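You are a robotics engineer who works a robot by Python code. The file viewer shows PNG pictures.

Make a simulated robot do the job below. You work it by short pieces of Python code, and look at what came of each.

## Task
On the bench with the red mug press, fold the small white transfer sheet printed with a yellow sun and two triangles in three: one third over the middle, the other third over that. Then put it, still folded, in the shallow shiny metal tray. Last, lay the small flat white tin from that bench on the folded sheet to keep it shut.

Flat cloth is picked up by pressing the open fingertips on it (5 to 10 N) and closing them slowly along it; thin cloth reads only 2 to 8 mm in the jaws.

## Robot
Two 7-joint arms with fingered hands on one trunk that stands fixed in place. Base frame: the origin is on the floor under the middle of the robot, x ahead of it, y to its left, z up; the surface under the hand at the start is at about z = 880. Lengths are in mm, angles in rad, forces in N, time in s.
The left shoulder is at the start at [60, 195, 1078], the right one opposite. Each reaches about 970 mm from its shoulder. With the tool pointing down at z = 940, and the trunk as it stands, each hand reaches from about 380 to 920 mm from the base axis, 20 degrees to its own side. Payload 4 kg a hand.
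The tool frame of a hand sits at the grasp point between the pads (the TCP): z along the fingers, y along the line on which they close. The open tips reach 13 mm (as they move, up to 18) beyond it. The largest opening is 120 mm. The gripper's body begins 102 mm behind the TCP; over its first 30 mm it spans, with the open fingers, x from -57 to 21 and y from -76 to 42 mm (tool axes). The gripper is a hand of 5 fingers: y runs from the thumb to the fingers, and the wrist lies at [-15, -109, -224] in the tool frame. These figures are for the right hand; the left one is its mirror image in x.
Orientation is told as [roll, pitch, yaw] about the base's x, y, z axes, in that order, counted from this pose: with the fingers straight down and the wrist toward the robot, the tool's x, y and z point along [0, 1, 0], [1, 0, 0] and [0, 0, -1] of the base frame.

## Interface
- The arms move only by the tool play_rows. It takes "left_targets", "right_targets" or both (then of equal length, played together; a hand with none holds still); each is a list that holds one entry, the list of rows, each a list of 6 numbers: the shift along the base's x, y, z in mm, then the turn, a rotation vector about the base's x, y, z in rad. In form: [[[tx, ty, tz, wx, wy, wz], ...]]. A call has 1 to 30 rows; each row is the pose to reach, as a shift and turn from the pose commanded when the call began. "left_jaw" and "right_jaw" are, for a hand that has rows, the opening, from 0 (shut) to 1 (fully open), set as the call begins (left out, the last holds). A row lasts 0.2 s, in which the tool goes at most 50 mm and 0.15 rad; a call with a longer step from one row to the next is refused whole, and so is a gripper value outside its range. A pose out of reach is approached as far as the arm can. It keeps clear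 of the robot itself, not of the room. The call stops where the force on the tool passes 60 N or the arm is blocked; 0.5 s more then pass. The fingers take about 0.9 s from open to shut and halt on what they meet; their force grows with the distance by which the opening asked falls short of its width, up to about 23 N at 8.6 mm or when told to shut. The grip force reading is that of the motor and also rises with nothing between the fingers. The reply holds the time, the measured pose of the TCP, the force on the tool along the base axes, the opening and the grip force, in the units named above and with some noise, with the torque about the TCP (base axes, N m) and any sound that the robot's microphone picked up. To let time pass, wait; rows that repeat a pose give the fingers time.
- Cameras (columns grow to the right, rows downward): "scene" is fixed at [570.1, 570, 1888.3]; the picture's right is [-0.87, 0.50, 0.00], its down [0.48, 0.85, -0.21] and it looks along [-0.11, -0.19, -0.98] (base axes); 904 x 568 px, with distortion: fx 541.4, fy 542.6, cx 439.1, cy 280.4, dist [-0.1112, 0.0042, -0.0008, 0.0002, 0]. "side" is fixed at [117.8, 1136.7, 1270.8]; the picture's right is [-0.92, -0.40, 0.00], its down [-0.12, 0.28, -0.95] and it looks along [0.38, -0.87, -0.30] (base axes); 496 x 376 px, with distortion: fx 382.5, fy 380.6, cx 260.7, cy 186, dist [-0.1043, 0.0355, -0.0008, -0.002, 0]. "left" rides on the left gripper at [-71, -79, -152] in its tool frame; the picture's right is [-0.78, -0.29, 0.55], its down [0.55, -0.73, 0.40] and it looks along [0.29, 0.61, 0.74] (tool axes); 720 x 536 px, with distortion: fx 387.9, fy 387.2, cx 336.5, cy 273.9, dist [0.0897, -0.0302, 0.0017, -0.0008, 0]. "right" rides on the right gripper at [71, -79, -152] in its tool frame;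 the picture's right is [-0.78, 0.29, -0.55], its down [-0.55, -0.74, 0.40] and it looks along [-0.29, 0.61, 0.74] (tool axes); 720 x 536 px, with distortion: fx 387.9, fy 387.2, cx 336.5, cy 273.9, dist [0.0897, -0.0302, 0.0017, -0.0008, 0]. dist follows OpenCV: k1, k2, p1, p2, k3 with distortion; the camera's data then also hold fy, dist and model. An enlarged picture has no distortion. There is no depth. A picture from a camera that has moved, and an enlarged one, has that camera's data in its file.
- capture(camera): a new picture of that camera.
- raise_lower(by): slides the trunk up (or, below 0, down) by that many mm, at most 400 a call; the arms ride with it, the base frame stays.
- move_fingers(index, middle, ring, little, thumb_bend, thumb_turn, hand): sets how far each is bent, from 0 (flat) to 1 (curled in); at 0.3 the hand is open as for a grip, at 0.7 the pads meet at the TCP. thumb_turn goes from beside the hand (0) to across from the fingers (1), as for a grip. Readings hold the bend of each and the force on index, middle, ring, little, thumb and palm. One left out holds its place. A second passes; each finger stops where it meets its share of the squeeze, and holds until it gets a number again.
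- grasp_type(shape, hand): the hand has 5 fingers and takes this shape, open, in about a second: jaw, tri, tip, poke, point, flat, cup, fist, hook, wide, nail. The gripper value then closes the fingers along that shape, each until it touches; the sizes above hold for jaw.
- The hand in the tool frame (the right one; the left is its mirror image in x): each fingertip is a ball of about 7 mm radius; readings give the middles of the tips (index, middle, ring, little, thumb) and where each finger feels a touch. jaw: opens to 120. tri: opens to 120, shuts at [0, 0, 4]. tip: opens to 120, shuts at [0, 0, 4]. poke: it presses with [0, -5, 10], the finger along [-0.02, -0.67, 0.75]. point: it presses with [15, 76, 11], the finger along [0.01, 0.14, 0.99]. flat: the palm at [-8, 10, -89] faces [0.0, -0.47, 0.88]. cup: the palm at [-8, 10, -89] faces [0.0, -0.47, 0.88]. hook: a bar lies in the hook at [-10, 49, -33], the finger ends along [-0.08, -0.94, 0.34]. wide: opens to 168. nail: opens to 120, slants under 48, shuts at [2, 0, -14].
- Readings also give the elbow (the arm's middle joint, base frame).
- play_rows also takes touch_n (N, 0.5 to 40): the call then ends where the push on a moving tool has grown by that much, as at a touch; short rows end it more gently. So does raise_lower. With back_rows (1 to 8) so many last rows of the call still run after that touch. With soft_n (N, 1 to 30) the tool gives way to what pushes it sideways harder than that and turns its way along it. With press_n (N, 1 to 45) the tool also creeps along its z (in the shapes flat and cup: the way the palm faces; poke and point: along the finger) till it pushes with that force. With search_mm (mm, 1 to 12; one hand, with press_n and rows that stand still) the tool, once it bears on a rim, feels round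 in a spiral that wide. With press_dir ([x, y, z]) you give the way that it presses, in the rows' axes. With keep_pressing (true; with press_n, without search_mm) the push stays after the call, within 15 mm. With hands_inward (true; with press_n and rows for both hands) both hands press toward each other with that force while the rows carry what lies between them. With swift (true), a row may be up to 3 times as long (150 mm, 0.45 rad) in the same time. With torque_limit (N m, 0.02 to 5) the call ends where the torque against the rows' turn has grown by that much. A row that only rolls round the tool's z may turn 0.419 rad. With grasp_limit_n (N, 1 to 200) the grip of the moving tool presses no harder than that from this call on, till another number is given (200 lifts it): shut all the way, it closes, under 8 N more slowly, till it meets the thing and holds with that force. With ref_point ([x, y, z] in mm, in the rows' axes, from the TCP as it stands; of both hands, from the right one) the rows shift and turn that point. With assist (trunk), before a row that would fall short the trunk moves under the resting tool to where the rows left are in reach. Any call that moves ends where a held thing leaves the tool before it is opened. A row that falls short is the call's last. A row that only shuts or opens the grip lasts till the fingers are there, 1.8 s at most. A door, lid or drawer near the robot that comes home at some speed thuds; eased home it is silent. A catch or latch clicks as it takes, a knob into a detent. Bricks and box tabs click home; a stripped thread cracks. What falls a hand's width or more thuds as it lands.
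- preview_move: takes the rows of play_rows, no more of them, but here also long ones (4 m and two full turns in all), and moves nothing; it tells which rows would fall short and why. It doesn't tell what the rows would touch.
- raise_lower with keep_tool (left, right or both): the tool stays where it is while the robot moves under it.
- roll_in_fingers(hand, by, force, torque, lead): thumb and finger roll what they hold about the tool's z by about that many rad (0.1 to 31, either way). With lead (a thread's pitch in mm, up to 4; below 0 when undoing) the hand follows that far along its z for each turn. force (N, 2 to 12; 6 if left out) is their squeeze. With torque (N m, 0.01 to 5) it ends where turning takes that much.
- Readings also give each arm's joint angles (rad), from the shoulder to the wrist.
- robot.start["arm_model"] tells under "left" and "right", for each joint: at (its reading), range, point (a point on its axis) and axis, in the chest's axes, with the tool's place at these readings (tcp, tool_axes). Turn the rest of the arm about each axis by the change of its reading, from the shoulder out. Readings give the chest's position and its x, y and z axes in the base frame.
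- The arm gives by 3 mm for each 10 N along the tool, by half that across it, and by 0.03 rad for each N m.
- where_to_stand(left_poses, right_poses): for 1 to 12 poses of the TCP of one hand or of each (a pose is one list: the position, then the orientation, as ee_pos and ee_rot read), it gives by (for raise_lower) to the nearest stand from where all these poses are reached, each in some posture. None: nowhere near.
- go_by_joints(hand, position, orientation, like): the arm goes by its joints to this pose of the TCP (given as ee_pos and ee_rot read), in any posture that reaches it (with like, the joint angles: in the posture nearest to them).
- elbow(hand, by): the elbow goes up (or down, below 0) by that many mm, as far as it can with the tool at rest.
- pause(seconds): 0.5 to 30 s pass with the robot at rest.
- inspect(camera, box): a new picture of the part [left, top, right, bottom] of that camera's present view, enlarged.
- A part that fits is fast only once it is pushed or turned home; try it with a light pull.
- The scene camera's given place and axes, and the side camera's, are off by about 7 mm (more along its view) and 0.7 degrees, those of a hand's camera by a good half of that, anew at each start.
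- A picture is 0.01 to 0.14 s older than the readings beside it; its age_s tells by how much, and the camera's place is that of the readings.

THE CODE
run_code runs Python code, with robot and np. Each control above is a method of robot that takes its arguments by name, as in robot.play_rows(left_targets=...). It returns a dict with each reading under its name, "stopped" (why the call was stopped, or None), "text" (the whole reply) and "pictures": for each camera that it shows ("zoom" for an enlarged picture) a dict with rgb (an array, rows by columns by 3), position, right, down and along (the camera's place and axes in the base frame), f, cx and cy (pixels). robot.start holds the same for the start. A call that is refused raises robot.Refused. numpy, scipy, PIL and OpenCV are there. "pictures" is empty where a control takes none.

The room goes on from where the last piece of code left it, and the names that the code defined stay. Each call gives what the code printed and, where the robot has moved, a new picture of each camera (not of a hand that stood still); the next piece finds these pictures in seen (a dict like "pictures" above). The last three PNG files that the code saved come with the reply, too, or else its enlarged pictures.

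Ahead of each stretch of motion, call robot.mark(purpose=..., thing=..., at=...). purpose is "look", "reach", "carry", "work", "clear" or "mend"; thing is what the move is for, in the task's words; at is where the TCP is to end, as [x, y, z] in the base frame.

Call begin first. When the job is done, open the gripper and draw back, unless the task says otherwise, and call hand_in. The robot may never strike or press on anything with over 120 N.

Request:
begin()

```text
The code runs in /workdir/runs/start0.
time: 0.0
left_ee_pos: [383.1, 438.0, 1086.7]
left_ee_rot: [-0.001, 0.001, -0.001]
left_wrist_force: [-0.1, 0.1, 0.7]
left_torque: [0.01, 0.0, 0.04]
left_opening: 119.6
left_gripper_force: 0.0
left_shape: jaw
left_bend: [0.3, 0.3, 0.3, 0.3, 0.3, 0.97]
left_finger forces: [0.1, 0.0, 0.0, 0.1, 0.0, 0.0]
left_fingertips: [[-6.1, 66.7, 5.1], [12.1, 67.1, 5.2], [28.0, 67.7, -0.2], [43.2, 68.7, -17.8], [0.2, -65.9, 1.5]]
left_joint angles: [0.456, -0.374, 0.038, 2.15, 0.009, 0.642, -0.538]
left_elbow: [-22.7, 271.7, 1414.6]
right_ee_pos: [554.3, 107.5, 1133.0]
right_ee_rot: [-0.001, 0.003, 0.0]
right_wrist_force: [-0.7, 0.7, -0.1]
right_torque: [-0.02, 0.01, 0.01]
right_opening: 119.8
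right_gripper_force: 0.1
right_shape: jaw
right_bend: [0.3, 0.3, 0.3, 0.3, 0.3, 0.97]
right_finger forces: [0.1, 0.1, 0.0, 0.0, 0.1, 0.1]
right_fingertips: [[5.9, 66.8, 5.0], [-11.1, 66.5, 4.5], [-28.1, 68.1, -0.2], [-42.9, 69.0, -17.0], [0.3, -67.0, 2.3]]
right_joint angles: [-0.599, 0.497, 0.11, 1.424, 2.309, -1.03, -2.196]
right_elbow: [225.1, -184.6, 1391.5]
trunk travel left (down, up): [-500.0, 90.0]
chest position: [1.2, 1.5, 1078.3]
chest axes: [[1.0, 0.0, -0.0011], [0.0, 1.0, -0.001], [0.0011, 0.001, 1.0]]
at 0 s; pictures: scene, right, left, side
```

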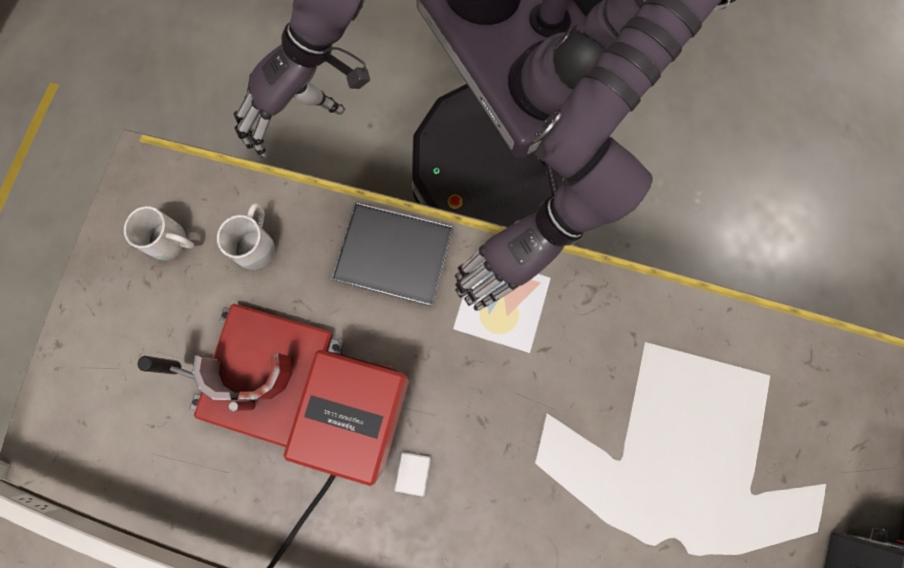

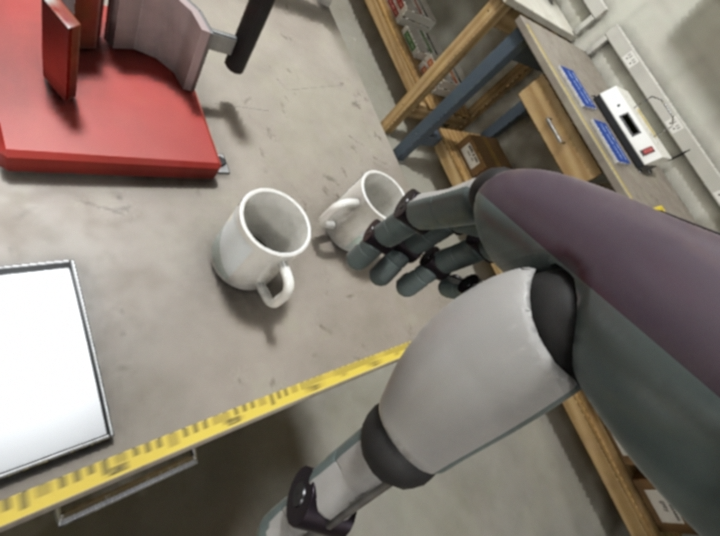

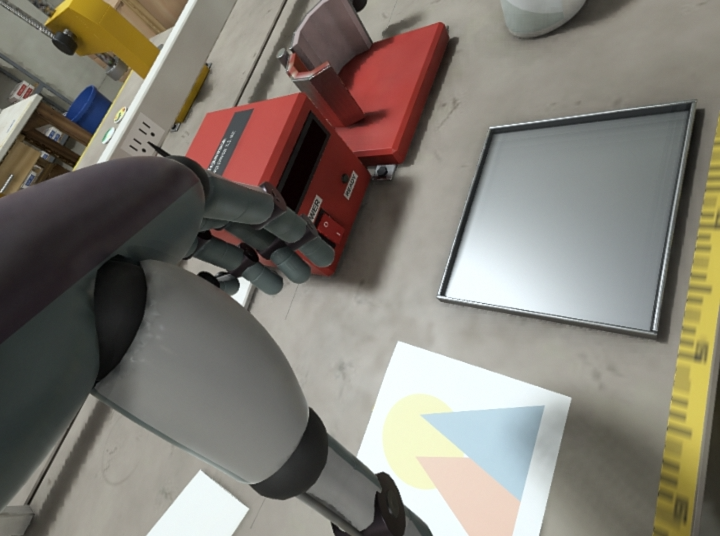

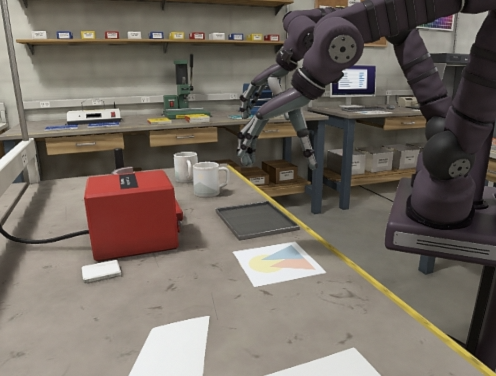

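```python
import cv2, json
from PIL import Image
print(robot.start.keys())
for k,v in robot.start['pictures'].items():
    print(k,{a:(b if a!='rgb' else b.shape) for a,b in v.items()})
print(json.dumps(robot.start['arm_model'],default=lambda o:o.tolist()))
z1=robot.inspect(camera='scene',box=[430,240,580,370])
z2=robot.inspect(camera='side',box=[200,185,350,300])
z3=robot.inspect(camera='scene',box=[370,430,470,510])
print({a:(b if a!='rgb' else b.shape) for a,b in z1['pictures']['zoom'].items()})
```

```text
dict_keys(['stopped', 'text', 'time', 'left_ee_pos', 'left_ee_rot', 'left_wrist_force', 'left_torque', 'left_opening', 'left_gripper_force', 'left_shape', 'left_bend', 'left_finger forces', 'left_fingertips', 'left_joint angles', 'left_elbow', 'right_ee_pos', 'right_ee_rot', 'right_wrist_force', 'right_torque', 'right_opening', 'right_gripper_force', 'right_shape', 'right_bend', 'right_finger forces', 'right_fingertips', 'right_joint angles', 'right_elbow', 'trunk travel left (down, up)', 'chest position', 'chest axes', 'pictures', 'arm_model'])
scene {'position': array([ 570.1,  570. , 1888.3]), 'right': array([-0.8685,  0.4958,  0.    ]), 'down': array([ 0.4842,  0.8483, -0.2144]), 'along': array([-0.1063, -0.1862, -0.9767]), 'f': 541.4, 'cx': 439.1, 'cy': 280.4, 'fy': 542.6, 'dist': array([-0.1112,  0.0042, -0.0008,  0.0002,  0.    ]), 'model': 'radial', 'age_s': 0.023, 'rgb': (568, 904, 3)}
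right {'position': array([ 475.8,  179.3, 1285.3]), 'right': array([ 0.2914, -0.7845,  0.5474]), 'down': array([-0.7354, -0.5497, -0.3964]), 'along': array([ 0.6118, -0.2871, -0.7371]), 'f': 387.9, 'cx': 336.5, 'cy': 273.9, 'fy': 387.2, 'dist': array([ 0.0897, -0.0302,  0.0017, -0.0008,  0.    ]), 'model': 'radial', 'age_s': 0.037, 'rgb': (536, 720, 3)}
left {'position': array([ 304.6,  367.1, 1238.4]), 'right': array([-0.293 , -0.7852, -0.5455]), 'down': array([-0.7347,  0.55  , -0.3971]), 'along': array([ 0.6119,  0.2844, -0.7381]), 'f': 387.9, 'cx': 336.5, 'cy': 273.9, 'fy': 387.2, 'dist': array([ 0.0897, -0.0302,  0.0017, -0.0008,  0.    ]), 'model': 'radial', 'age_s': 0.022, 'rgb': (536, 720, 3)}
side {'position': array([ 117.8, 1136.7, 1270.8]), 'right': array([-0.915 , -0.4036,  0.    ]), 'down': array([-0.1227,  0.2783, -0.9526]), 'along': array([ 0.3844, -0.8716, -0.3041]), 'f': 382.5, 'cx': 260.7, 'cy': 186.0, 'fy': 380.6, 'dist': array([-0.1043,  0.0355, -0.0008, -0.002 ,  0.    ]), 'model': 'radial', 'age_s': 0.042, 'rgb': (376, 496, 3)}
{"left": {"at": [0.45536, -0.37402, 0.03875, 2.15007, 0.00908, 0.64298, -0.53739], "range": [[-2.25147, 2.25147], [-1.46608, 2.05949], [-2.56563, 2.56563], [0.03491, 2.56563], [-2.86234, 2.86234], [-2.00713, 2.00713], [-3.00197, 3.00197]], "point": [[59.0, 136.7, -155.6], [58.8, 193.5, 0.5], [24.0, 211.2, 98.8], [-25.1, 270.4, 336.1], [83.3, 320.3, 332.7], [271.6, 450.0, 233.9], [313.8, 450.0, 178.0]], "axis": [[-0.001, 0.342, 0.9397], [-0.4395, 0.844, -0.3076], [0.3292, -0.1673, -0.9293], [-0.4067, 0.8631, -0.2995], [-0.8934, -0.3072, 0.3279], [-0.4085, 0.8594, -0.3076], [-0.6026, -0.0008, 0.798]], "slides": [false, false, false, false, false, false, false], "tcp": [380.5, 435.2, 10.3], "tool_axes": [[0.0, 1.0, 0.001], [1.0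, 0.0, 0.001], [0.001, 0.001, -1.0]]}, "right": {"at": [-0.59795, 0.49655, 0.10978, 1.42506, 2.30959, -1.02974, -2.19597], "range": [[-2.25147, 2.25147], [-1.46608, 2.05949], [-2.56563, 2.56563], [0.03491, 2.56563], [-2.86234, 2.86234], [-2.00713, 2.00713], [-3.00197, 3.00197]], "point": [[59.0, -138.6, -155.9], [58.8, -195.7, 0.2], [100.3, -201.1, 97.2], [222.1, -186.8, 314.5], [313.6, -113.9, 337.9], [442.6, 91.3, 280.3], [484.8, 91.4, 224.4]], "axis": [[0.001, 0.3438, -0.939], [-0.5633, 0.7761, 0.2836], [0.3927, -0.0505, 0.9183], [-0.6395, 0.7026, 0.3121], [0.711, 0.6949, -0.1077], [0.6469, -0.5862, 0.4877], [0.6026, 0.0009, -0.7981]], "slides": [false, false, false, false, false, false, false], "tcp": [551.4, 106.6, 56.8], "tool_axes": [[0.0004, 1.0, 0.0015], [1.0, -0.0004, 0.0009], [0.0009, 0.0015, -1.0]]}}
{'position': array([ 570.1,  570. , 1888.3]), 'right': array([-0.8685,  0.4958,  0.    ]), 'down': array([ 0.4842,  0.8483, -0.2144]), 'along': array([-0.1063, -0.1862, -0.9767]), 'f': 2356.1, 'cx': 161.7, 'cy': 176.8, 'age_s': 0.023, 'rgb': (571, 904, 3)}
at 0 s; pictures: 002_zoom.png, 003_zoom.png, 004_zoom.png
```

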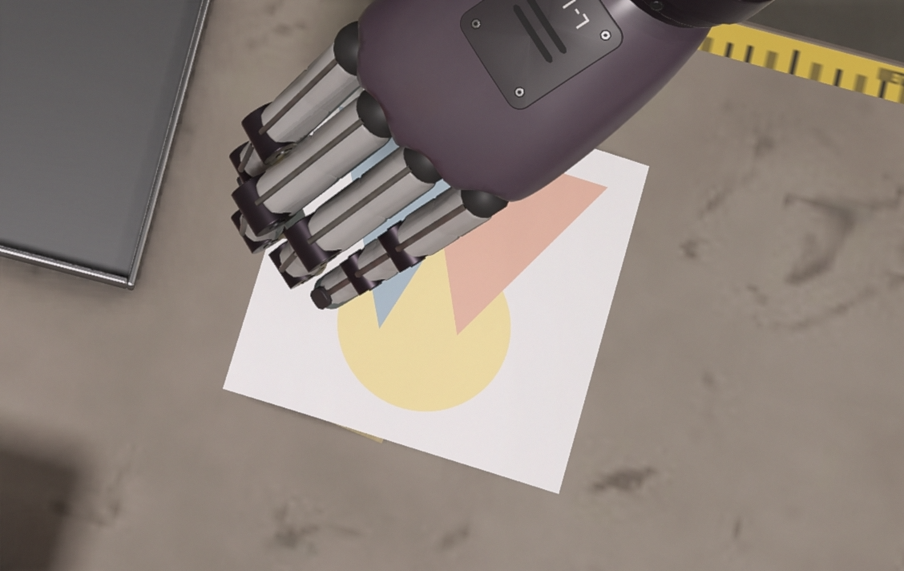

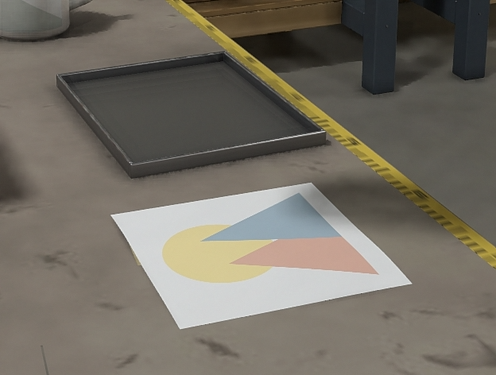

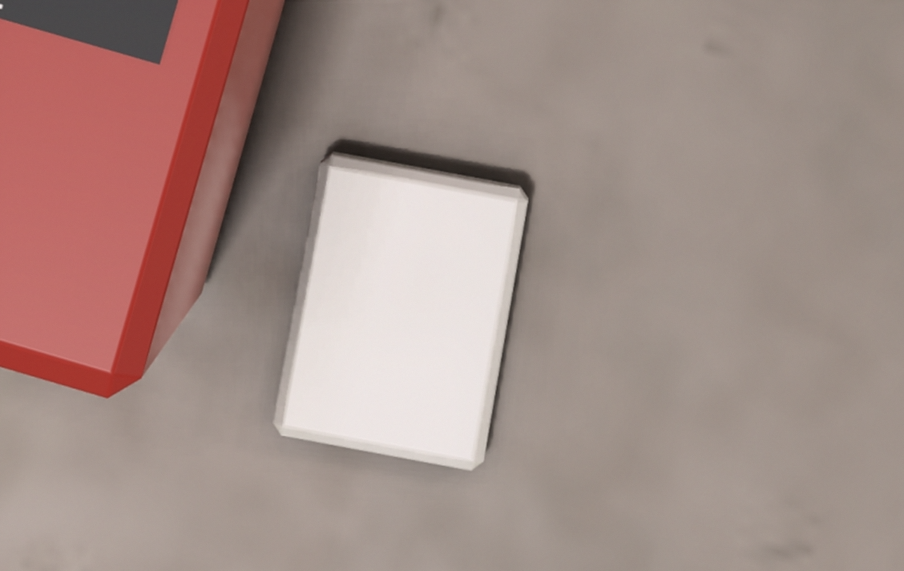

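```python
z4=robot.inspect(camera='scene',box=[450,305,540,365])
z5=robot.inspect(camera='side',box=[225,235,305,295])
z6=robot.inspect(camera='left',box=[330,320,590,536])
```

```text
at 0 s; pictures: 005_zoom.png, 006_zoom.png, 007_zoom.png
```

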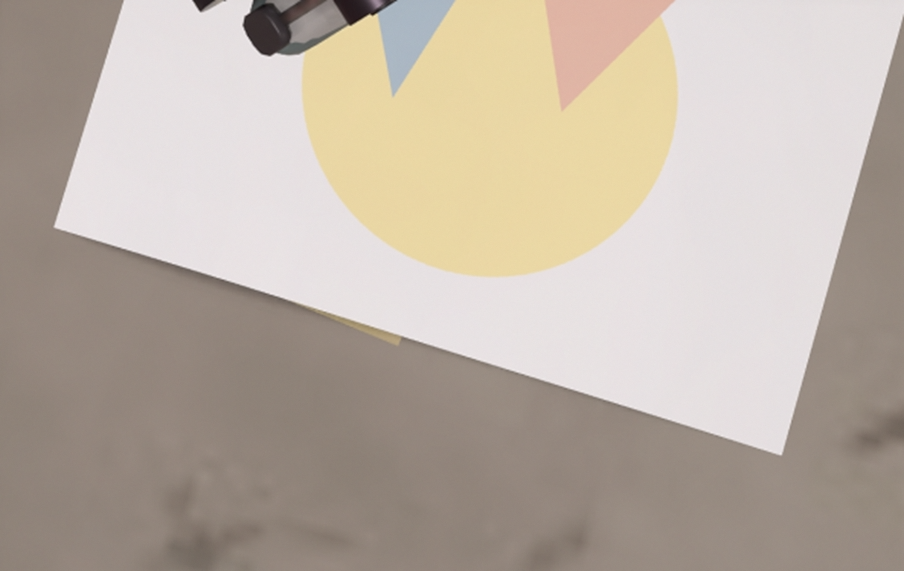

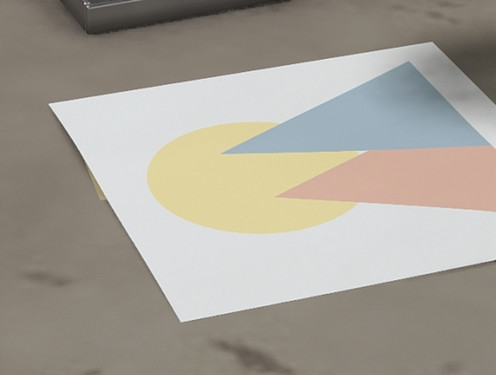

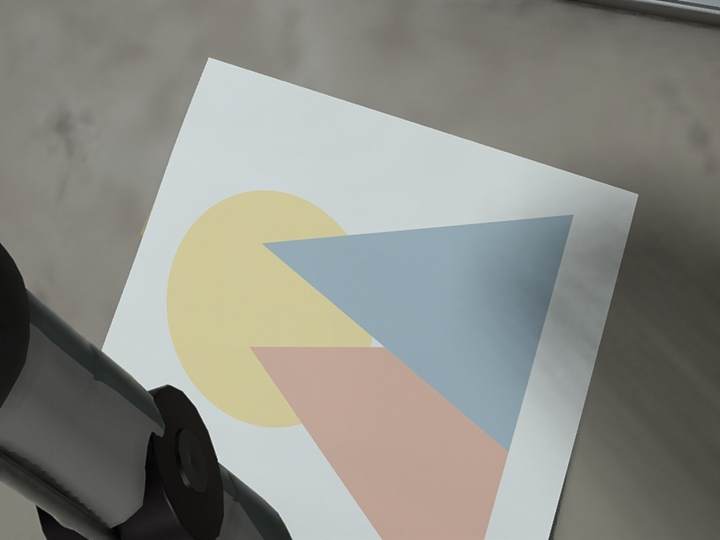

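```python
def ray(p,u,v):
    if 'dist' in p and p.get('dist') is not None:
        K=np.array([[p['f'],0,p['cx']],[0,p.get('fy',p['f']),p['cy']],[0,0,1.]])
        xy=cv2.undistortPointsIter(np.array([[[u,v]]],float),K,np.array(p['dist'],float),None,None,(3,50,1e-9))[0,0]
    else:
        xy=np.array([(u-p['cx'])/p['f'],(v-p['cy'])/p['f']])
    d=xy[0]*np.array(p['right'])+xy[1]*np.array(p['down'])+np.array(p['along'])
    return np.array(p['position'],float),d/np.linalg.norm(d)
def onz(p,u,v,z=880):
    o,d=ray(p,u,v); return o+d*(z-o[2])/d[2]
def proj(p,X):
    X=np.atleast_2d(np.array(X,float))-p['position']
    c=np.stack([X@p['right'],X@p['down'],X@p['along']],1)
    if 'dist' in p and p.get('dist') is not None:
        K=np.array([[p['f'],0,p['cx']],[0,p.get('fy',p['f']),p['cy']],[0,0,1.]])
        return cv2.projectPoints(c,np.zeros(3),np.zeros(3),K,np.array(p['dist'],float))[0][:,0]
    return np.stack([c[:,0]/c[:,2]*p['f']+p['cx'],c[:,1]/c[:,2]*p['f']+p['cy']],1)
def tri(*obs):
    A=np.zeros((3,3));b=np.zeros(3);rs=[]
    for p,u,v in obs:
        o,d=ray(p,u,v);M=np.eye(3)-np.outer(d,d);A+=M;b+=M@o;rs.append((o,M))
    X=np.linalg.solve(A,b)
    return X,[round(float(np.linalg.norm(M@(X-o))),1) for o,M in rs]
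np.set_printoptions(precision=1,suppress=True)
Z=lambda z:z['pictures']['zoom']
P0=robot.start['pictures']
print('scene');
for n,(u,v) in dict(farR=(223,388.5),farL=(559.5,493),nearL=(649,166.5)).items(): print(n,onz(Z(z1),u,v))
print('side')
for n,(u,v) in dict(farR=(110.5,214.5),farL=(180,328.5),nearL=(412,283.5),nearR=(312,182.5)).items(): print(n,onz(Z(z2),u,v))
print('left')
for n,(u,v) in dict(farR=(208.5,57.5),nearR=(638.5,194.5)).items(): print(n,onz(Z(z6),u,v))
print(tri((Z(z1),223,388.5),(Z(z2),110.5,214.5),(Z(z6),208.5,57.5)))
print(tri((Z(z1),559.5,493),(Z(z2),180,328.5)))
print(tri((Z(z1),649,166.5),(Z(z2),412,283.5)))
print(tri((Z(z6),638.5,194.5),(Z(z2),312,182.5)))
print('suntips',tri((Z(z4),393,97),(Z(z5),220,153.5),(Z(z6),262,243)),tri((Z(z4),562,111),(Z(z5),275,196.5),(Z(z6),250,347)))
print('tray')
for u,v in [(356,203),(453,227),(433,304),(332,278)]: print(onz(P0['scene'],u,v,892))
for u,v in [(490,127),(695,101),(657,334),(439,297)]: print(onz(P0['left'],u,v,892))
print('tin')
for u,v in [(325,152),(530,187),(482,471),(273,434)]: print(onz(Z(z3),u,v,890))
z7=robot.inspect(camera='side',box=[65,245,135,295])
z8=robot.inspect(camera='scene',box=[315,190,470,315])
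```

```text
scene
farR [483.7 471.7 880. ]
farL [381.6 581.4 880. ]
nearL [272.5 479.7 880. ]
side
farR [476.7 475.5 880. ]
farL [375. 583. 880.]
nearL [265.7 480.8 880. ]
nearR [366.8 373.3 880. ]
left
farR [481.  469.6 880. ]
nearR [369.3 365.2 880. ]
(array([481.9, 470.4, 876.5]), [1.7, 2.2, 0.7])
(array([378.9, 580.2, 876.8]), [2.4, 2.4])
(array([268.9, 478.4, 877.1]), [2.7, 2.7])
(array([369.8, 365.1, 875.8]), [0.3, 0.3])
suntips (array([409.3, 481.4, 877.1]), [2.3, 2.1, 0.3]) (array([380.9, 500.7, 877. ]), [2.8, 2.2, 0.9])
tray
[526.1 165.3 892. ]
[386.3 302.  892. ]
[493.9 413.5 892. ]
[635.6 275.5 892. ]
[637.9 270.1 892. ]
[525.2 156.3 892. ]
[381.2 294.9 892. ]
[492.7 409.5 892. ]
tin
[675.1 617.7 890. ]
[633.1 651.7 890. ]
[677.8 705.8 890. ]
[719.9 671.6 890. ]
at 0 s; pictures: 008_zoom.png, 009_zoom.png
```

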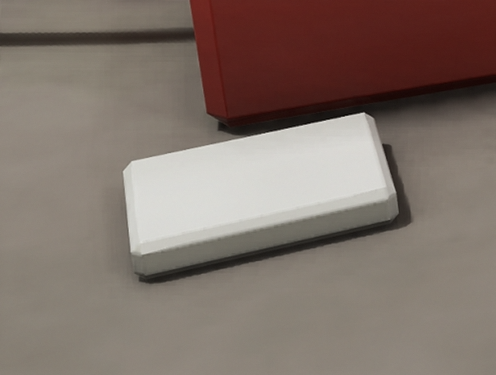

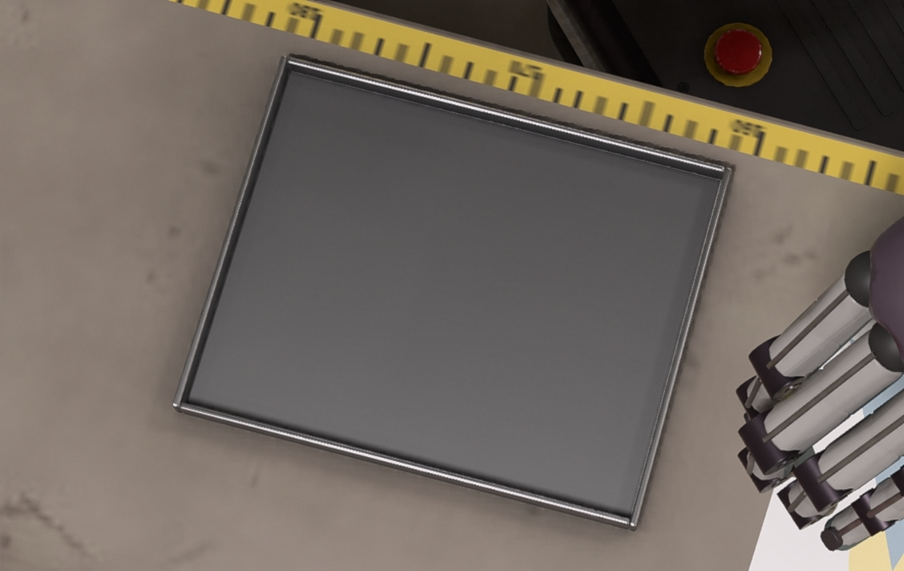

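```python
za=robot.inspect(camera='side',box=[228,236,288,292])
zb=robot.inspect(camera='side',box=[275,236,335,292])
zc=robot.inspect(camera='left',box=[480,370,680,536])
def up(z,name,k=2):
    im=Image.fromarray(Z(z)['rgb']); im=im.resize((im.width*k,im.height*k),Image.LANCZOS); im.save(name)
up(za,'a.png');up(zb,'b.png');up(zc,'c.png',1)
```

```text
at 0 s; pictures: a.png, b.png, c.png
```

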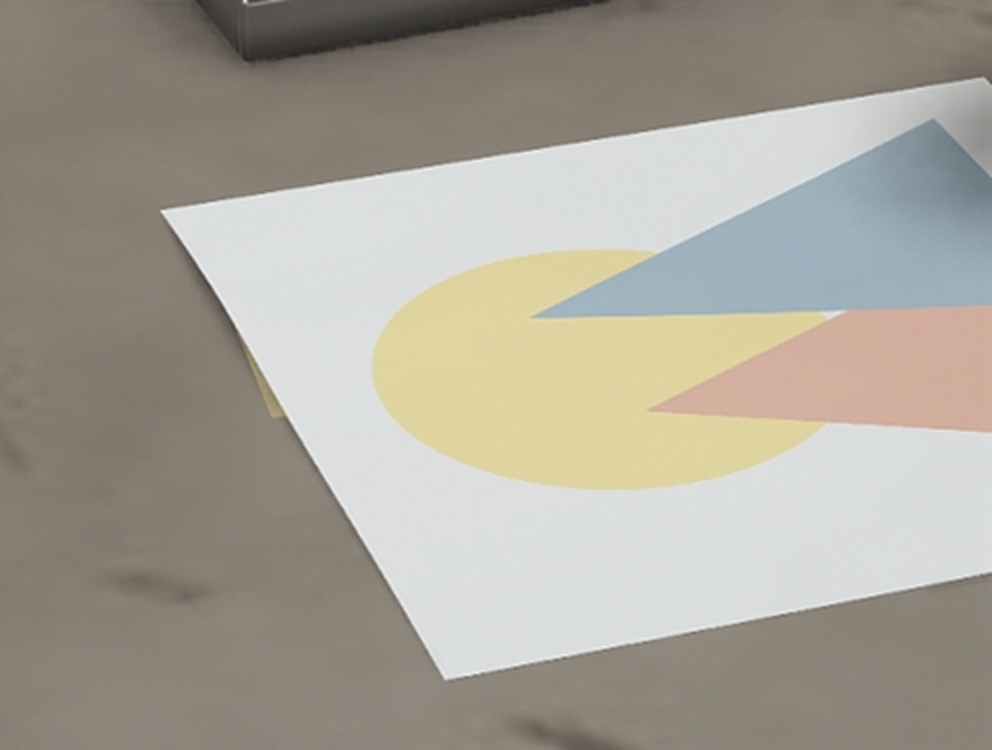

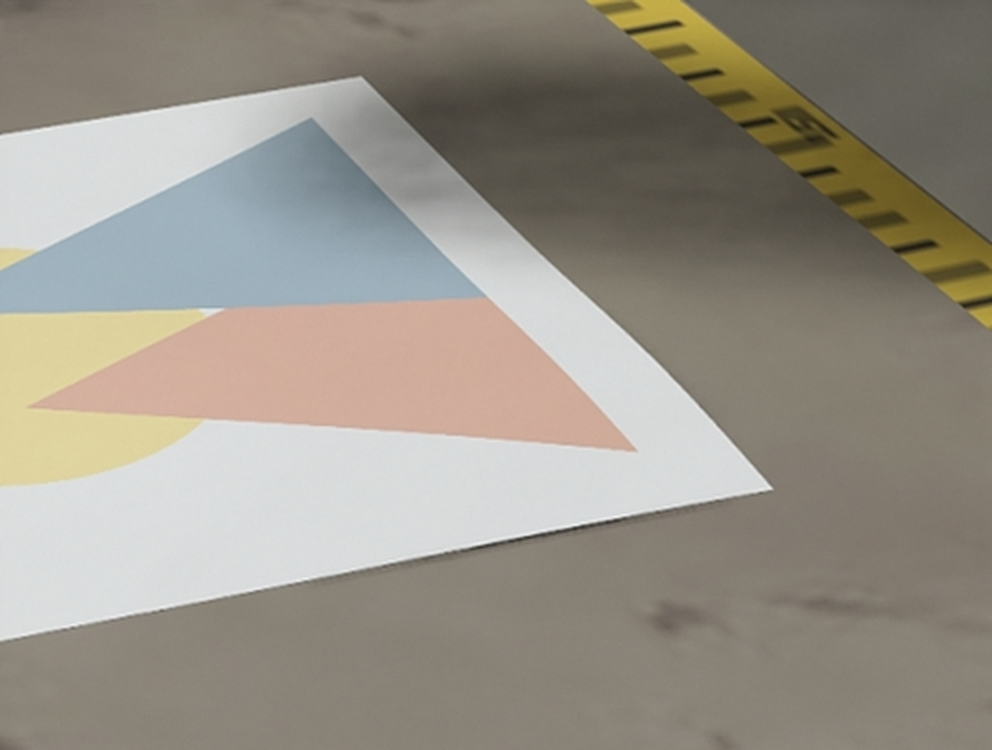

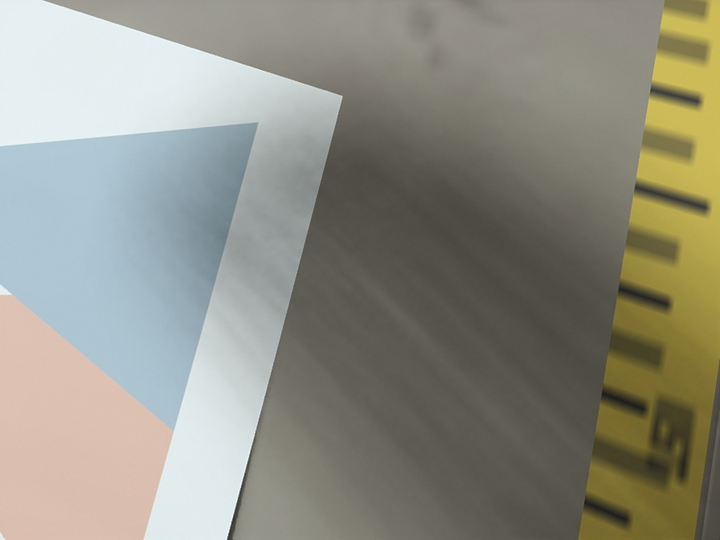

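```python
from scipy.ndimage import map_coordinates
def edgeprof(p,a,b,n=200,w=14):
    g=p['rgb'].astype(float)[:,:,2]
    a=np.array(a,float);b=np.array(b,float);t=(b-a)/np.linalg.norm(b-a);nn=np.array([-t[1],t[0]])
    out=[]
    ss=np.linspace(0.02,0.98,n);ds=np.arange(-w,w,0.25)
    for s in ss:
        c=a+(b-a)*s;pts=c+ds[:,None]*nn
        v=map_coordinates(g,[pts[:,1],pts[:,0]],order=1)
        d=np.abs(np.gradient(v));d=np.where(d>0.4*d.max(),d,0)
        out.append((d*ds).sum()/d.sum())
    return ss,np.array(out)
img=np.full((640,900,3),255,np.uint8)
for i,(p,a,b) in enumerate([(Z(za),(80,105),(222.5,340)),(Z(zb),(180.5,38),(386.5,244.5)),(Z(za),(80,105),(492,38.5)),(Z(z2),(180,328.5),(412,283.5))]):
    ss,o=edgeprof(p,a,b,w=7)
    cv2.line(img,(0,80+i*160),(900,80+i*160),(200,200,200),1)
    cv2.polylines(img,[np.stack([ss*900,80+i*160+o*15],1).astype(np.int32)],False,(0,0,0),1)
Image.fromarray(img).save('prof.png')
for u,v in [(141,135),(356,189),(600,255),(900,338)]: print(onz(P0['scene'],u,v,877))
print(onz(Z(z8),400,12,877),onz(Z(z8),900,143,877))
print(onz(Z(zb),342,0,877),onz(Z(zb),495,121,877))
print(onz(P0['left'],718,125,877),onz(P0['left'],697,535,877))
```

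```text
[ 855.5 -213.   877. ]
[511.8 133.  877. ]
[162.2 489.  877. ]
[-305.2  954.8  877. ]
[472.  163.9 877. ] [312.9 323.9 877. ]
[325.2 313.8 877. ] [253.6 384.6 877. ]
[504.  154.4 877. ] [277.9 353.7 877. ]
at 0 s; pictures: prof.png
```

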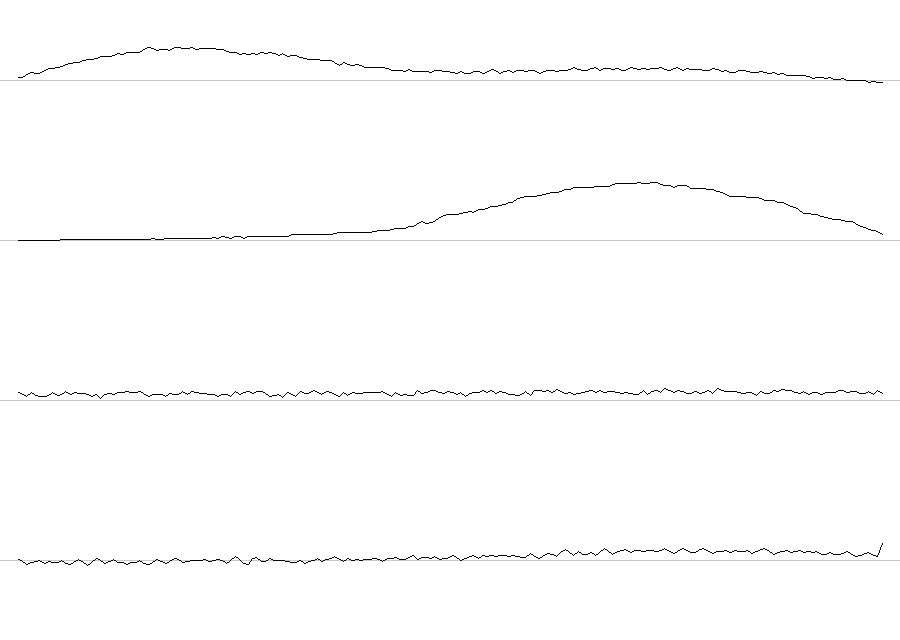

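```python
from scipy.spatial.transform import Rotation as Rot
R0=np.array([[0,1,0],[1,0,0],[0,0,-1.]]).T
TH=np.radians(45.0)
U=np.array([np.cos(TH),np.sin(TH),0]);V=np.array([-np.sin(TH),np.cos(TH),0]);W=np.array([0,0,1.])
def B(u,v,z): return u*U+v*V+z*W
def uv(X): X=np.array(X,float); return np.array([X@U,X@V,X[2]])
def rpy2R(r): return Rot.from_euler('xyz',r).as_matrix()@R0
def R2rpy(R): return Rot.from_matrix(R@R0.T).as_euler('xyz')
def ori(yaw,pitch=0,swing=0):
    # yaw deg from +u (ccw); pitch>0: fingers point toward +tool y (thumb side low); swing about tool y (>0: tips toward +tool x)
    return Rot.from_euler('z',TH+np.radians(yaw)).as_matrix()@R0@Rot.from_euler('x',-np.radians(pitch)).as_matrix()@Rot.from_euler('y',np.radians(swing)).as_matrix()
print(ori(0,30,0).T,ori(0,0,30).T)
for n,X in dict(farR=(482,470,877),farL=(379,580,877),nearL=(269,478,877),nearR=(370,365,877)).items(): print(n,uv(X))
for u,v in [(645,343),(769,375),(547,414),(536,463),(621,461)]: print('shirt',uv(onz(P0['scene'],u,v,877)))
for u,v in [(356,203),(453,227),(433,304),(332,278)]: print('tray',uv(onz(P0['scene'],u,v,890)))
for u,v in [(408,376),(376,484),(284,459),(316,350)]: print('press',uv(onz(P0['scene'],u,v,1000)))
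print('plate',tri((P0['scene'],519,152),(P0['side'],389,228)))
def wts(hand,p,R):
    r=robot.where_to_stand(**{hand+'_poses':[list(map(float,p))+list(map(float,R2rpy(R)))]})
    return r['text']
for hand in ['left','right']:
  for v in [70,200]:
    for pitch in [0,25,50]:
      for sw in [0,30]:
        s=sw if hand=='right' else -sw
        print(hand,v,pitch,s,wts(hand,B(440,v,882),ori(0,pitch,s)))
```

```text
[[-0.7  0.7  0. ]
 [ 0.6  0.6  0.5]
 [ 0.4  0.4 -0.9]] [[-0.6  0.6  0.5]
 [ 0.7  0.7  0. ]
 [-0.4  0.4 -0.9]]
farR [673.2  -8.5 877. ]
farL [678.1 142.1 877. ]
nearL [528.2 147.8 877. ]
nearR [519.7  -3.5 877. ]
shirt [606.3 350.6 877. ]
shirt [604.5 605.6 877. ]
shirt [781.5 198.4 877. ]
shirt [871.6 199.6 877. ]
shirt [829.8 350.9 877. ]
tray [ 488.3 -255.6  890. ]
tray [486.1 -59.7 890. ]
tray [641.3 -56.9 890. ]
tray [ 643.9 -255.2  890. ]
press [ 784.4  -58.4 1000. ]
press [ 961.2  -61.  1000. ]
press [ 965.3 -214.  1000. ]
press [ 784.5 -216.1 1000. ]
plate (array([180.3, 225.2, 883.6]), [8.4, 8.4])
left 70 0 0 by: -200.0
left 70 0 -30 by: -300.0
left 70 25 0 by: -400.0
left 70 25 -30 by: -400.0
left 70 50 0 by: -400.0
left 70 50 -30 by: -500.0
left 200 0 0 by: -100.0
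left 200 0 -30 by: 0.0
left 200 25 0 by: -400.0
left 200 25 -30 by: 0.0
left 200 50 0 by: -500.0
left 200 50 -30 by: 0.0
right 70 0 0 by: 0.0
right 70 0 30 by: 0.0
right 70 25 0 by: -200.0
right 70 25 30 by: 0.0
right 70 50 0 by: None
right 70 50 30 by: -100.0
right 200 0 0 by: 0.0
right 200 0 30 by: 0.0
right 200 25 0 by: -500.0
right 200 25 30 by: -200.0
right 200 50 0 by: None
right 200 50 30 by: None
at 0 s; pictures: scene, side
```

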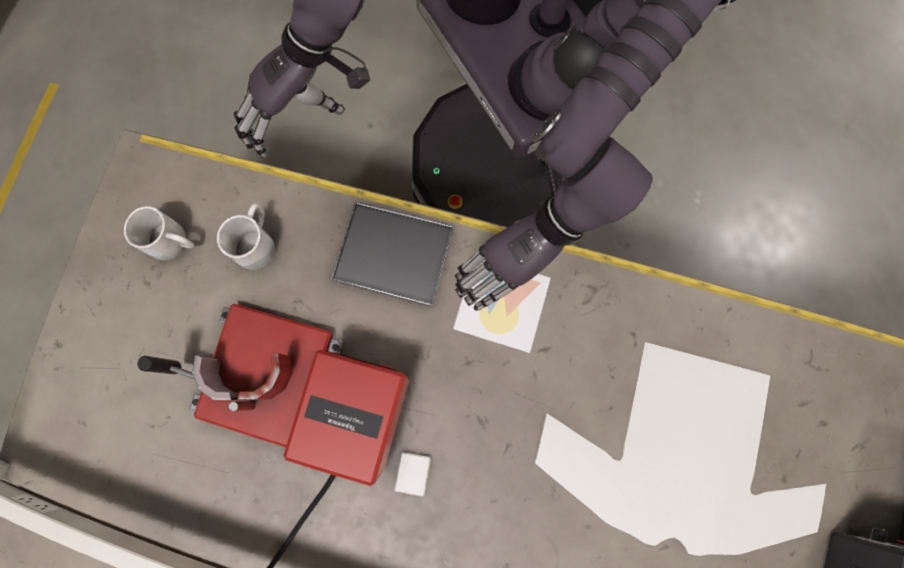

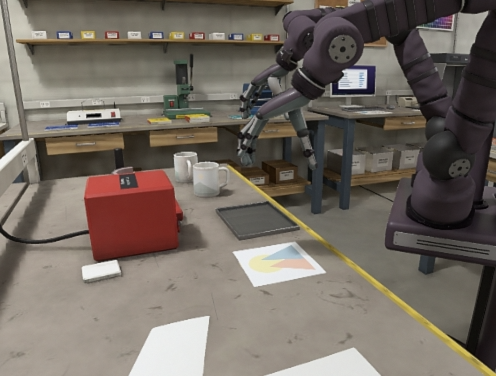

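```python
h1=robot.inspect(camera='side',box=[215,20,375,180])
h2=robot.inspect(camera='scene',box=[210,0,410,170])
S=robot.start
def toolpts(st,hand,pts):
    R=rpy2R(st[hand+'_ee_rot']);return np.array(st[hand+'_ee_pos'])+np.array(pts,float)@R.T
im=Image.fromarray(Z(h1)['rgb']).resize((Z(h1)['rgb'].shape[1]*2,Z(h1)['rgb'].shape[0]*2),Image.LANCZOS);a=np.array(im)
for y in range(-150,101,50):
    for z in range(-250,1,50):
        q=proj(Z(h1),toolpts(S,'left',[[0,y,z]]))[0]*2
        cv2.circle(a,(int(q[0]),int(q[1])),2,(255,255,0),-1)
        if y==100 or z==0: cv2.putText(a,f'{y},{z}',(int(q[0]),int(q[1])+14),0,0.4,(255,255,0))
for t in S['left_fingertips']:
    q=proj(Z(h1),toolpts(S,'left',[t]))[0]*2;cv2.circle(a,(int(q[0]),int(q[1])),3,(255,0,0),-1)
Image.fromarray(a).save('a.png');up(h2,'b.png',1)
```

```text
at 0 s; pictures: a.png, b.png
```

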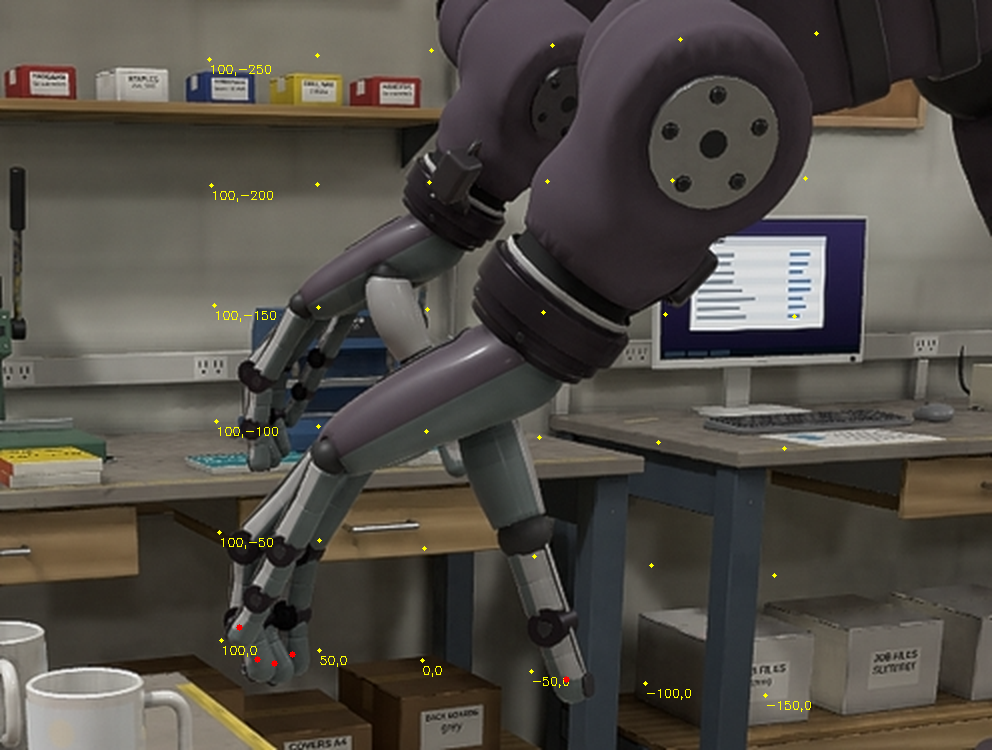

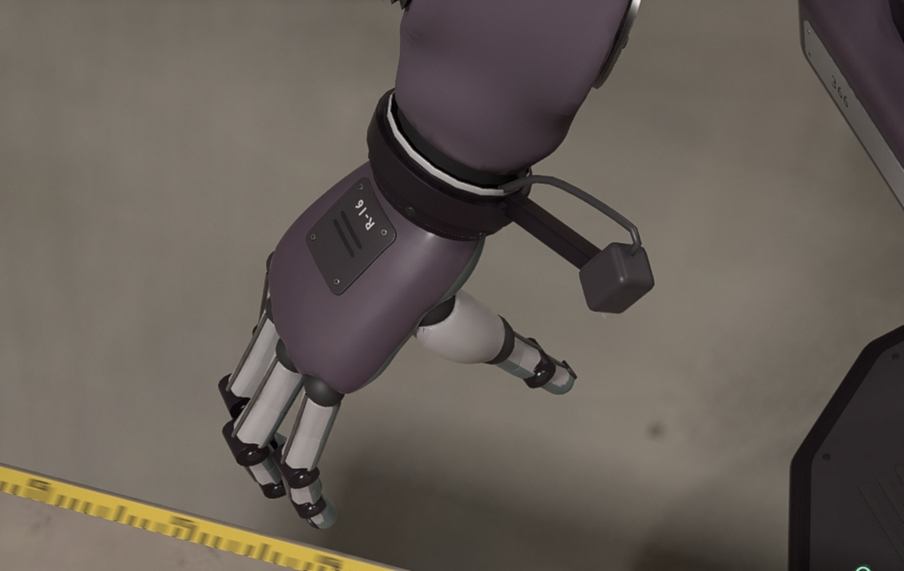

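```python
from scipy.spatial.transform import Slerp
from scipy.interpolate import PchipInterpolator, CubicSpline
st=dict(robot.start)
def upd(r):
    global st
    st.update({k:v for k,v in r.items() if k!='pictures'}); return r
def pose(h): return np.array(st[h+'_ee_pos'],float),rpy2R(st[h+'_ee_rot'])
CMD={h:pose(h) for h in('left','right')}
def sync(h): CMD[h]=pose(h)
def dense(p0,R0_,wps,m=200):
    P=[p0]+[np.array(w[0],float) for w in wps]
    Rs=[R0_]+[w[1] for w in wps]
    for i in range(1,len(Rs)):
        if Rs[i] is None: Rs[i]=Rs[i-1]
    rv=[Rot.from_matrix(r@R0_.T).as_rotvec() for r in Rs]
    d=[max(np.linalg.norm(P[i+1]-P[i])/50,np.linalg.norm(Rot.from_matrix(Rs[i+1]@Rs[i].T).as_rotvec())/0.15,1e-3) for i in range(len(P)-1)]
    t=np.r_[0,np.cumsum(d)]
    X=np.c_[np.array([uv(p-p0) for p in P]),np.array(rv)]
    f=PchipInterpolator(t,X) if len(P)>2 else (lambda s:X[0]+np.outer(s/t[-1],X[1]-X[0]))
    Y=f(np.linspace(0,t[-1],m)); Y[:,:3]=np.outer(Y[:,0],U)+np.outer(Y[:,1],V)+np.outer(Y[:,2],W)
    return Y
def steplen(Y,vmax,wmax):
    dp=np.linalg.norm(np.diff(Y[:,:3],axis=0),axis=1)/vmax
    r=Rot.from_rotvec(Y[:,3:]); dw=(r[1:]*r[:-1].inv()).magnitude()/wmax
    return np.maximum(dp,dw)+1e-9
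def ease(n):
    k=min(2,n//3); v=np.ones(n)
    for i in range(k): v[i]=v[-1-i]=(i+1)/(k+1)
    return np.cumsum(v)/v.sum(),v.sum()
def mkrows(paths,vmax=42,wmax=0.13,n=None):
    Ys={h:dense(*CMD[h],w) for h,w in paths.items()}
    Ls={h:np.r_[0,np.cumsum(steplen(Y,vmax,wmax))] for h,Y in Ys.items()}
    need=max(L[-1] for L in Ls.values())
    if n is None:
        n=1
        while ease(n)[1]<need: n+=1
    s=ease(n)[0]
    return {h:np.stack([np.interp(s*Ls[h][-1],Ls[h],Ys[h][:,j]) for j in range(6)],1) for h in Ys}
def tips(h):
    return np.array([uv(x) for x in toolpts(st,h,st[h+'_fingertips'])])
def rep(hs=('left','right')):
    print('t',st['time'],'stopped',st['stopped'])
    for h in hs:
        print(h,'uvz',uv(st[h+'_ee_pos']),'rot',np.round(st[h+'_ee_rot'],3).tolist(),'F',uv(st[h+'_wrist_force']),'open',st[h+'_opening'],'ff',st[h+'_finger forces'])
        print('   tips',np.round(tips(h),1).tolist())
def play(rows,**kw):
    r=upd(robot.play_rows(**{h+'_targets':[np.array(v).tolist()] for h,v in rows.items()},**kw))
    for h,v in rows.items():
        if r['stopped'] or 'press_n' in kw or 'soft_n' in kw or 'ref_point' in kw: sync(h)
        else:
            v=np.array(v)[-1]; CMD[h]=(CMD[h][0]+v[:3],Rot.from_rotvec(v[3:]).as_matrix()@CMD[h][1])
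    return r
def go(paths,vmax=42,wmax=0.13,n=None,**kw): return play(mkrows(paths,vmax,wmax,n),**kw)
def prev(paths,vmax=42,wmax=0.13):
    rows=mkrows(paths,vmax,wmax); print(len(next(iter(rows.values()))),robot.preview_move(**{h+'_targets':[v.tolist()] for h,v in rows.items()})['text'])
def mark(purpose,thing,at): robot.mark(purpose=purpose,thing=thing,at=[float(x) for x in at])
SY=-2.5
pathA={'left':[(B(600,230,1050),ori(-75,6)),(B(608,310,965),ori(-90+SY,12))],
       'right':[(B(540,-130,1075),ori(-22,1)),(B(595,10,975),ori(SY-2,1.5)),(B(599,28,925),ori(SY,1.5))]}
print(uv(CMD['left'][0]),uv(CMD['right'][0]))
prev(pathA)
rows=mkrows(pathA)
for a,b in zip(rows['left'],rows['right']): print(uv(a[:3]+CMD['left'][0]),uv(b[:3]+CMD['right'][0]))
print(wts('left',B(600,190,890),ori(-90+SY,12)),wts('right',B(600,-120,890),ori(90+SY,12)),wts('left',B(600,80,890),ori(SY,0)),wts('left',B(947,-10,890),ori(0,0)),wts('right',B(947,-10,890),ori(0,0)))
```

```text
[ 580.6   38.8 1086.7] [ 468.  -315.9 1133. ]
13 every row is in reach
left fingertips at the last pose, as now bent (base frame): [[250.0, 594.0, 975.0], [262.0, 606.0, 975.0], [275.0, 617.0, 980.0], [284.0, 630.0, 998.0], [165.0, 695.0, 950.0]]
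right fingertips at the last pose, as now bent (base frame): [[448.0, 493.0, 923.0], [459.0, 481.0, 923.0], [471.0, 469.0, 928.0], [482.0, 458.0, 946.0], [353.0, 398.0, 922.0]]
[ 581.6   48.3 1086.6] [ 472.8 -303.5 1131.1]
[ 583.5   67.4 1085.9] [ 482.3 -278.7 1126.4]
[ 586.4   95.8 1083.6] [ 496.5 -242.  1117.1]
[ 589.3  124.1 1079.6] [ 510.5 -205.8 1105.6]
[ 592.1  152.2 1074.1] [ 524.3 -170.2 1092.2]
[ 594.9  179.8 1067.1] [ 538.  -135.2 1077.3]
[ 597.7  207.1 1058.5] [ 551.8 -100.8 1061.2]
[ 600.4  233.6 1048.4] [ 565.7  -67.4 1043.1]
[ 602.7  257.3 1032.6] [ 578.8  -35.4 1022. ]
[ 604.7  277.1 1011.9] [589.9  -6.3 996.4]
[606.4 294.4 989. ] [596.5  15.9 963.4]
[607.5 304.9 973.1] [598.5  24.7 938.1]
[608. 310. 965.] [599.  28. 925.]
by: 0.0 by: None by: 0.0 by: 0.0 by: None
at 0 s; pictures: scene, side
```

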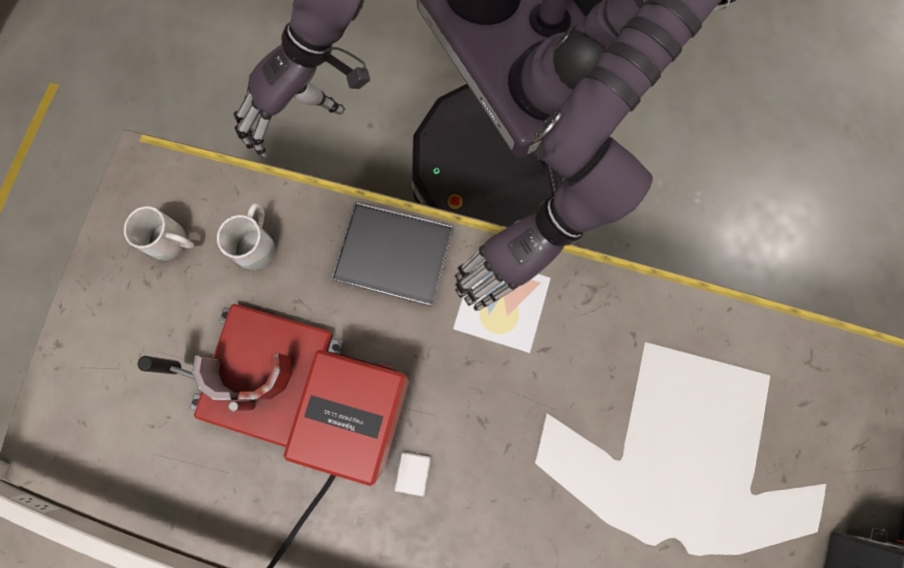

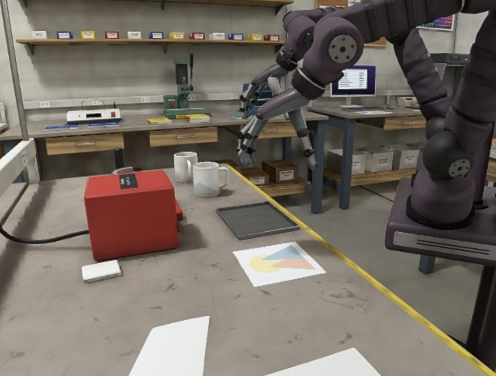

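```python
def byv(hand,p,R): return wts(hand,p,R).replace('by: ','')
FT={'right':np.array([-11,128,-20.]),'left':np.array([11,128,-20.])}
for u in [600,560,520,480,440]:
    out=[]
    for yaw in [88,75,60]:
        for v in [0,55]:
            R=ori(yaw,12); out.append(byv('right',B(u,v,884)-R@FT['right'],R))
    print(u,out)
for u in [600,520,440]:
    out=[]
    for yaw in [-92,-75]:
        for v in [150,90,40]:
            R=ori(yaw,12); out.append(byv('left',B(u,v,884)-R@FT['left'],R))
    print('L',u,out)
for u in [600,560,520]:
    print('Rjaw',u,[byv('right',B(u,v,890),ori(y,0)) for y in (0,88) for v in (0,70)],'Ljaw',[byv('left',B(u,v,890),ori(y,0)) for y in (0,-92) for v in (0,70)])
print('tray',[byv(h,B(565,-157,892),ori(y,0)) for h in('left','right') for y in (-90,-45,0,45,90)])
```

```text
600 ['None', 'None', '0.0', '0.0', '0.0', '0.0']
560 ['0.0', '0.0', '0.0', '0.0', '0.0', '0.0']
520 ['0.0', '0.0', '0.0', '0.0', '0.0', '0.0']
480 ['0.0', '0.0', '0.0', '0.0', '0.0', '0.0']
440 ['0.0', '0.0', '0.0', '0.0', '0.0', '0.0']
L 600 ['0.0', '0.0', '0.0', '0.0', '0.0', '0.0']
L 520 ['0.0', '0.0', '0.0', '0.0', '0.0', '0.0']
L 440 ['0.0', '0.0', '0.0', '0.0', '0.0', '0.0']
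Rjaw 600 ['0.0', 'None', 'None', 'None'] Ljaw ['0.0', '0.0', '0.0', '0.0']
Rjaw 560 ['0.0', '0.0', '0.0', '0.0'] Ljaw ['0.0', '0.0', '0.0', '0.0']
Rjaw 520 ['0.0', '0.0', '0.0', '0.0'] Ljaw ['0.0', '0.0', '0.0', '0.0']
tray ['0.0', '0.0', '0.0', '0.0', '0.0', '0.0', '0.0', '0.0', '0.0', '0.0']
at 0 s; pictures: scene, side
```

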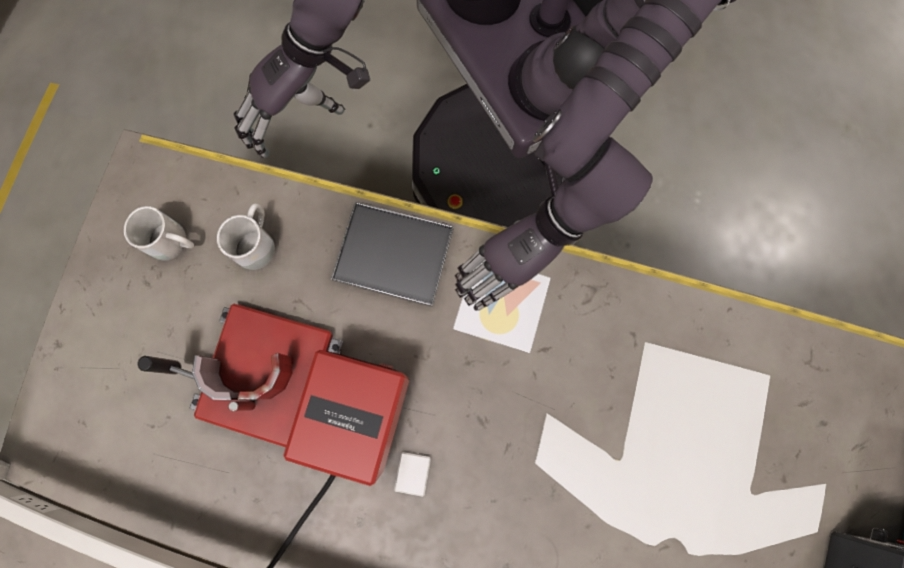

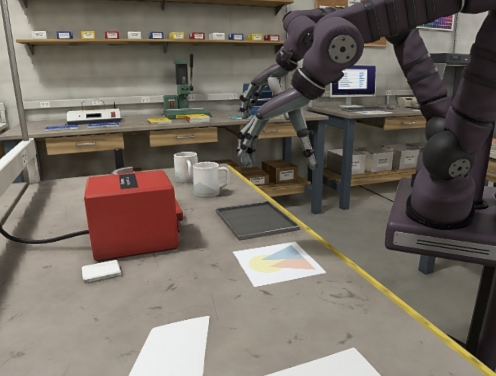

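```python
mark('reach','transfer sheet',B(590,-110,880))
r=upd(robot.grasp_type(shape='flat',hand='right'))
print(r['text'])
```

```text
time: 0.9
left_ee_pos: [383.2, 438.1, 1086.4]
left_ee_rot: [-0.001, 0.001, -0.001]
left_wrist_force: [1.1, -1.1, 0.0]
left_torque: [-0.01, 0.01, 0.01]
left_opening: 119.6
left_gripper_force: 0.1
left_shape: jaw
left_bend: [0.3, 0.3, 0.3, 0.3, 0.3, 0.97]
left_finger forces: [0.1, 0.1, 0.0, 0.1, 0.0, 0.0]
left_fingertips: [[-6.1, 66.7, 5.1], [12.1, 67.1, 5.2], [28.0, 67.7, -0.2], [43.2, 68.7, -17.8], [0.2, -65.9, 1.5]]
left_joint angles: [0.456, -0.372, 0.038, 2.149, 0.009, 0.644, -0.538]
left_elbow: [-22.7, 271.7, 1414.6]
right_ee_pos: [554.3, 107.7, 1133.0]
right_ee_rot: [-0.003, 0.003, -0.002]
right_wrist_force: [1.4, -0.2, 1.1]
right_torque: [0.0, 0.04, -0.01]
right_opening: 114.2
right_gripper_force: 0.1
right_shape: flat
right_bend: [0.04, 0.03, 0.04, 0.05, 0.32, 0.07]
right_finger forces: [0.0, 0.0, 0.1, 0.0, 0.1, 0.0]
right_fingertips: [[12.5, 110.9, -19.7], [-10.8, 124.0, -16.4], [-32.0, 114.3, -20.4], [-54.6, 88.7, -34.2], [55.3, 70.0, -49.8]]
right_joint angles: [-0.599, 0.497, 0.11, 1.422, 2.309, -1.031, -2.196]
right_elbow: [225.1, -184.6, 1391.5]
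trunk travel left (down, up): [-500.0, 90.0]
chest position: [1.2, 1.5, 1078.3]
chest axes: [[1.0, 0.0, -0.0011], [0.0, 1.0, -0.001], [0.0011, 0.001, 1.0]]
at 1 s; pictures: scene, right, side
```

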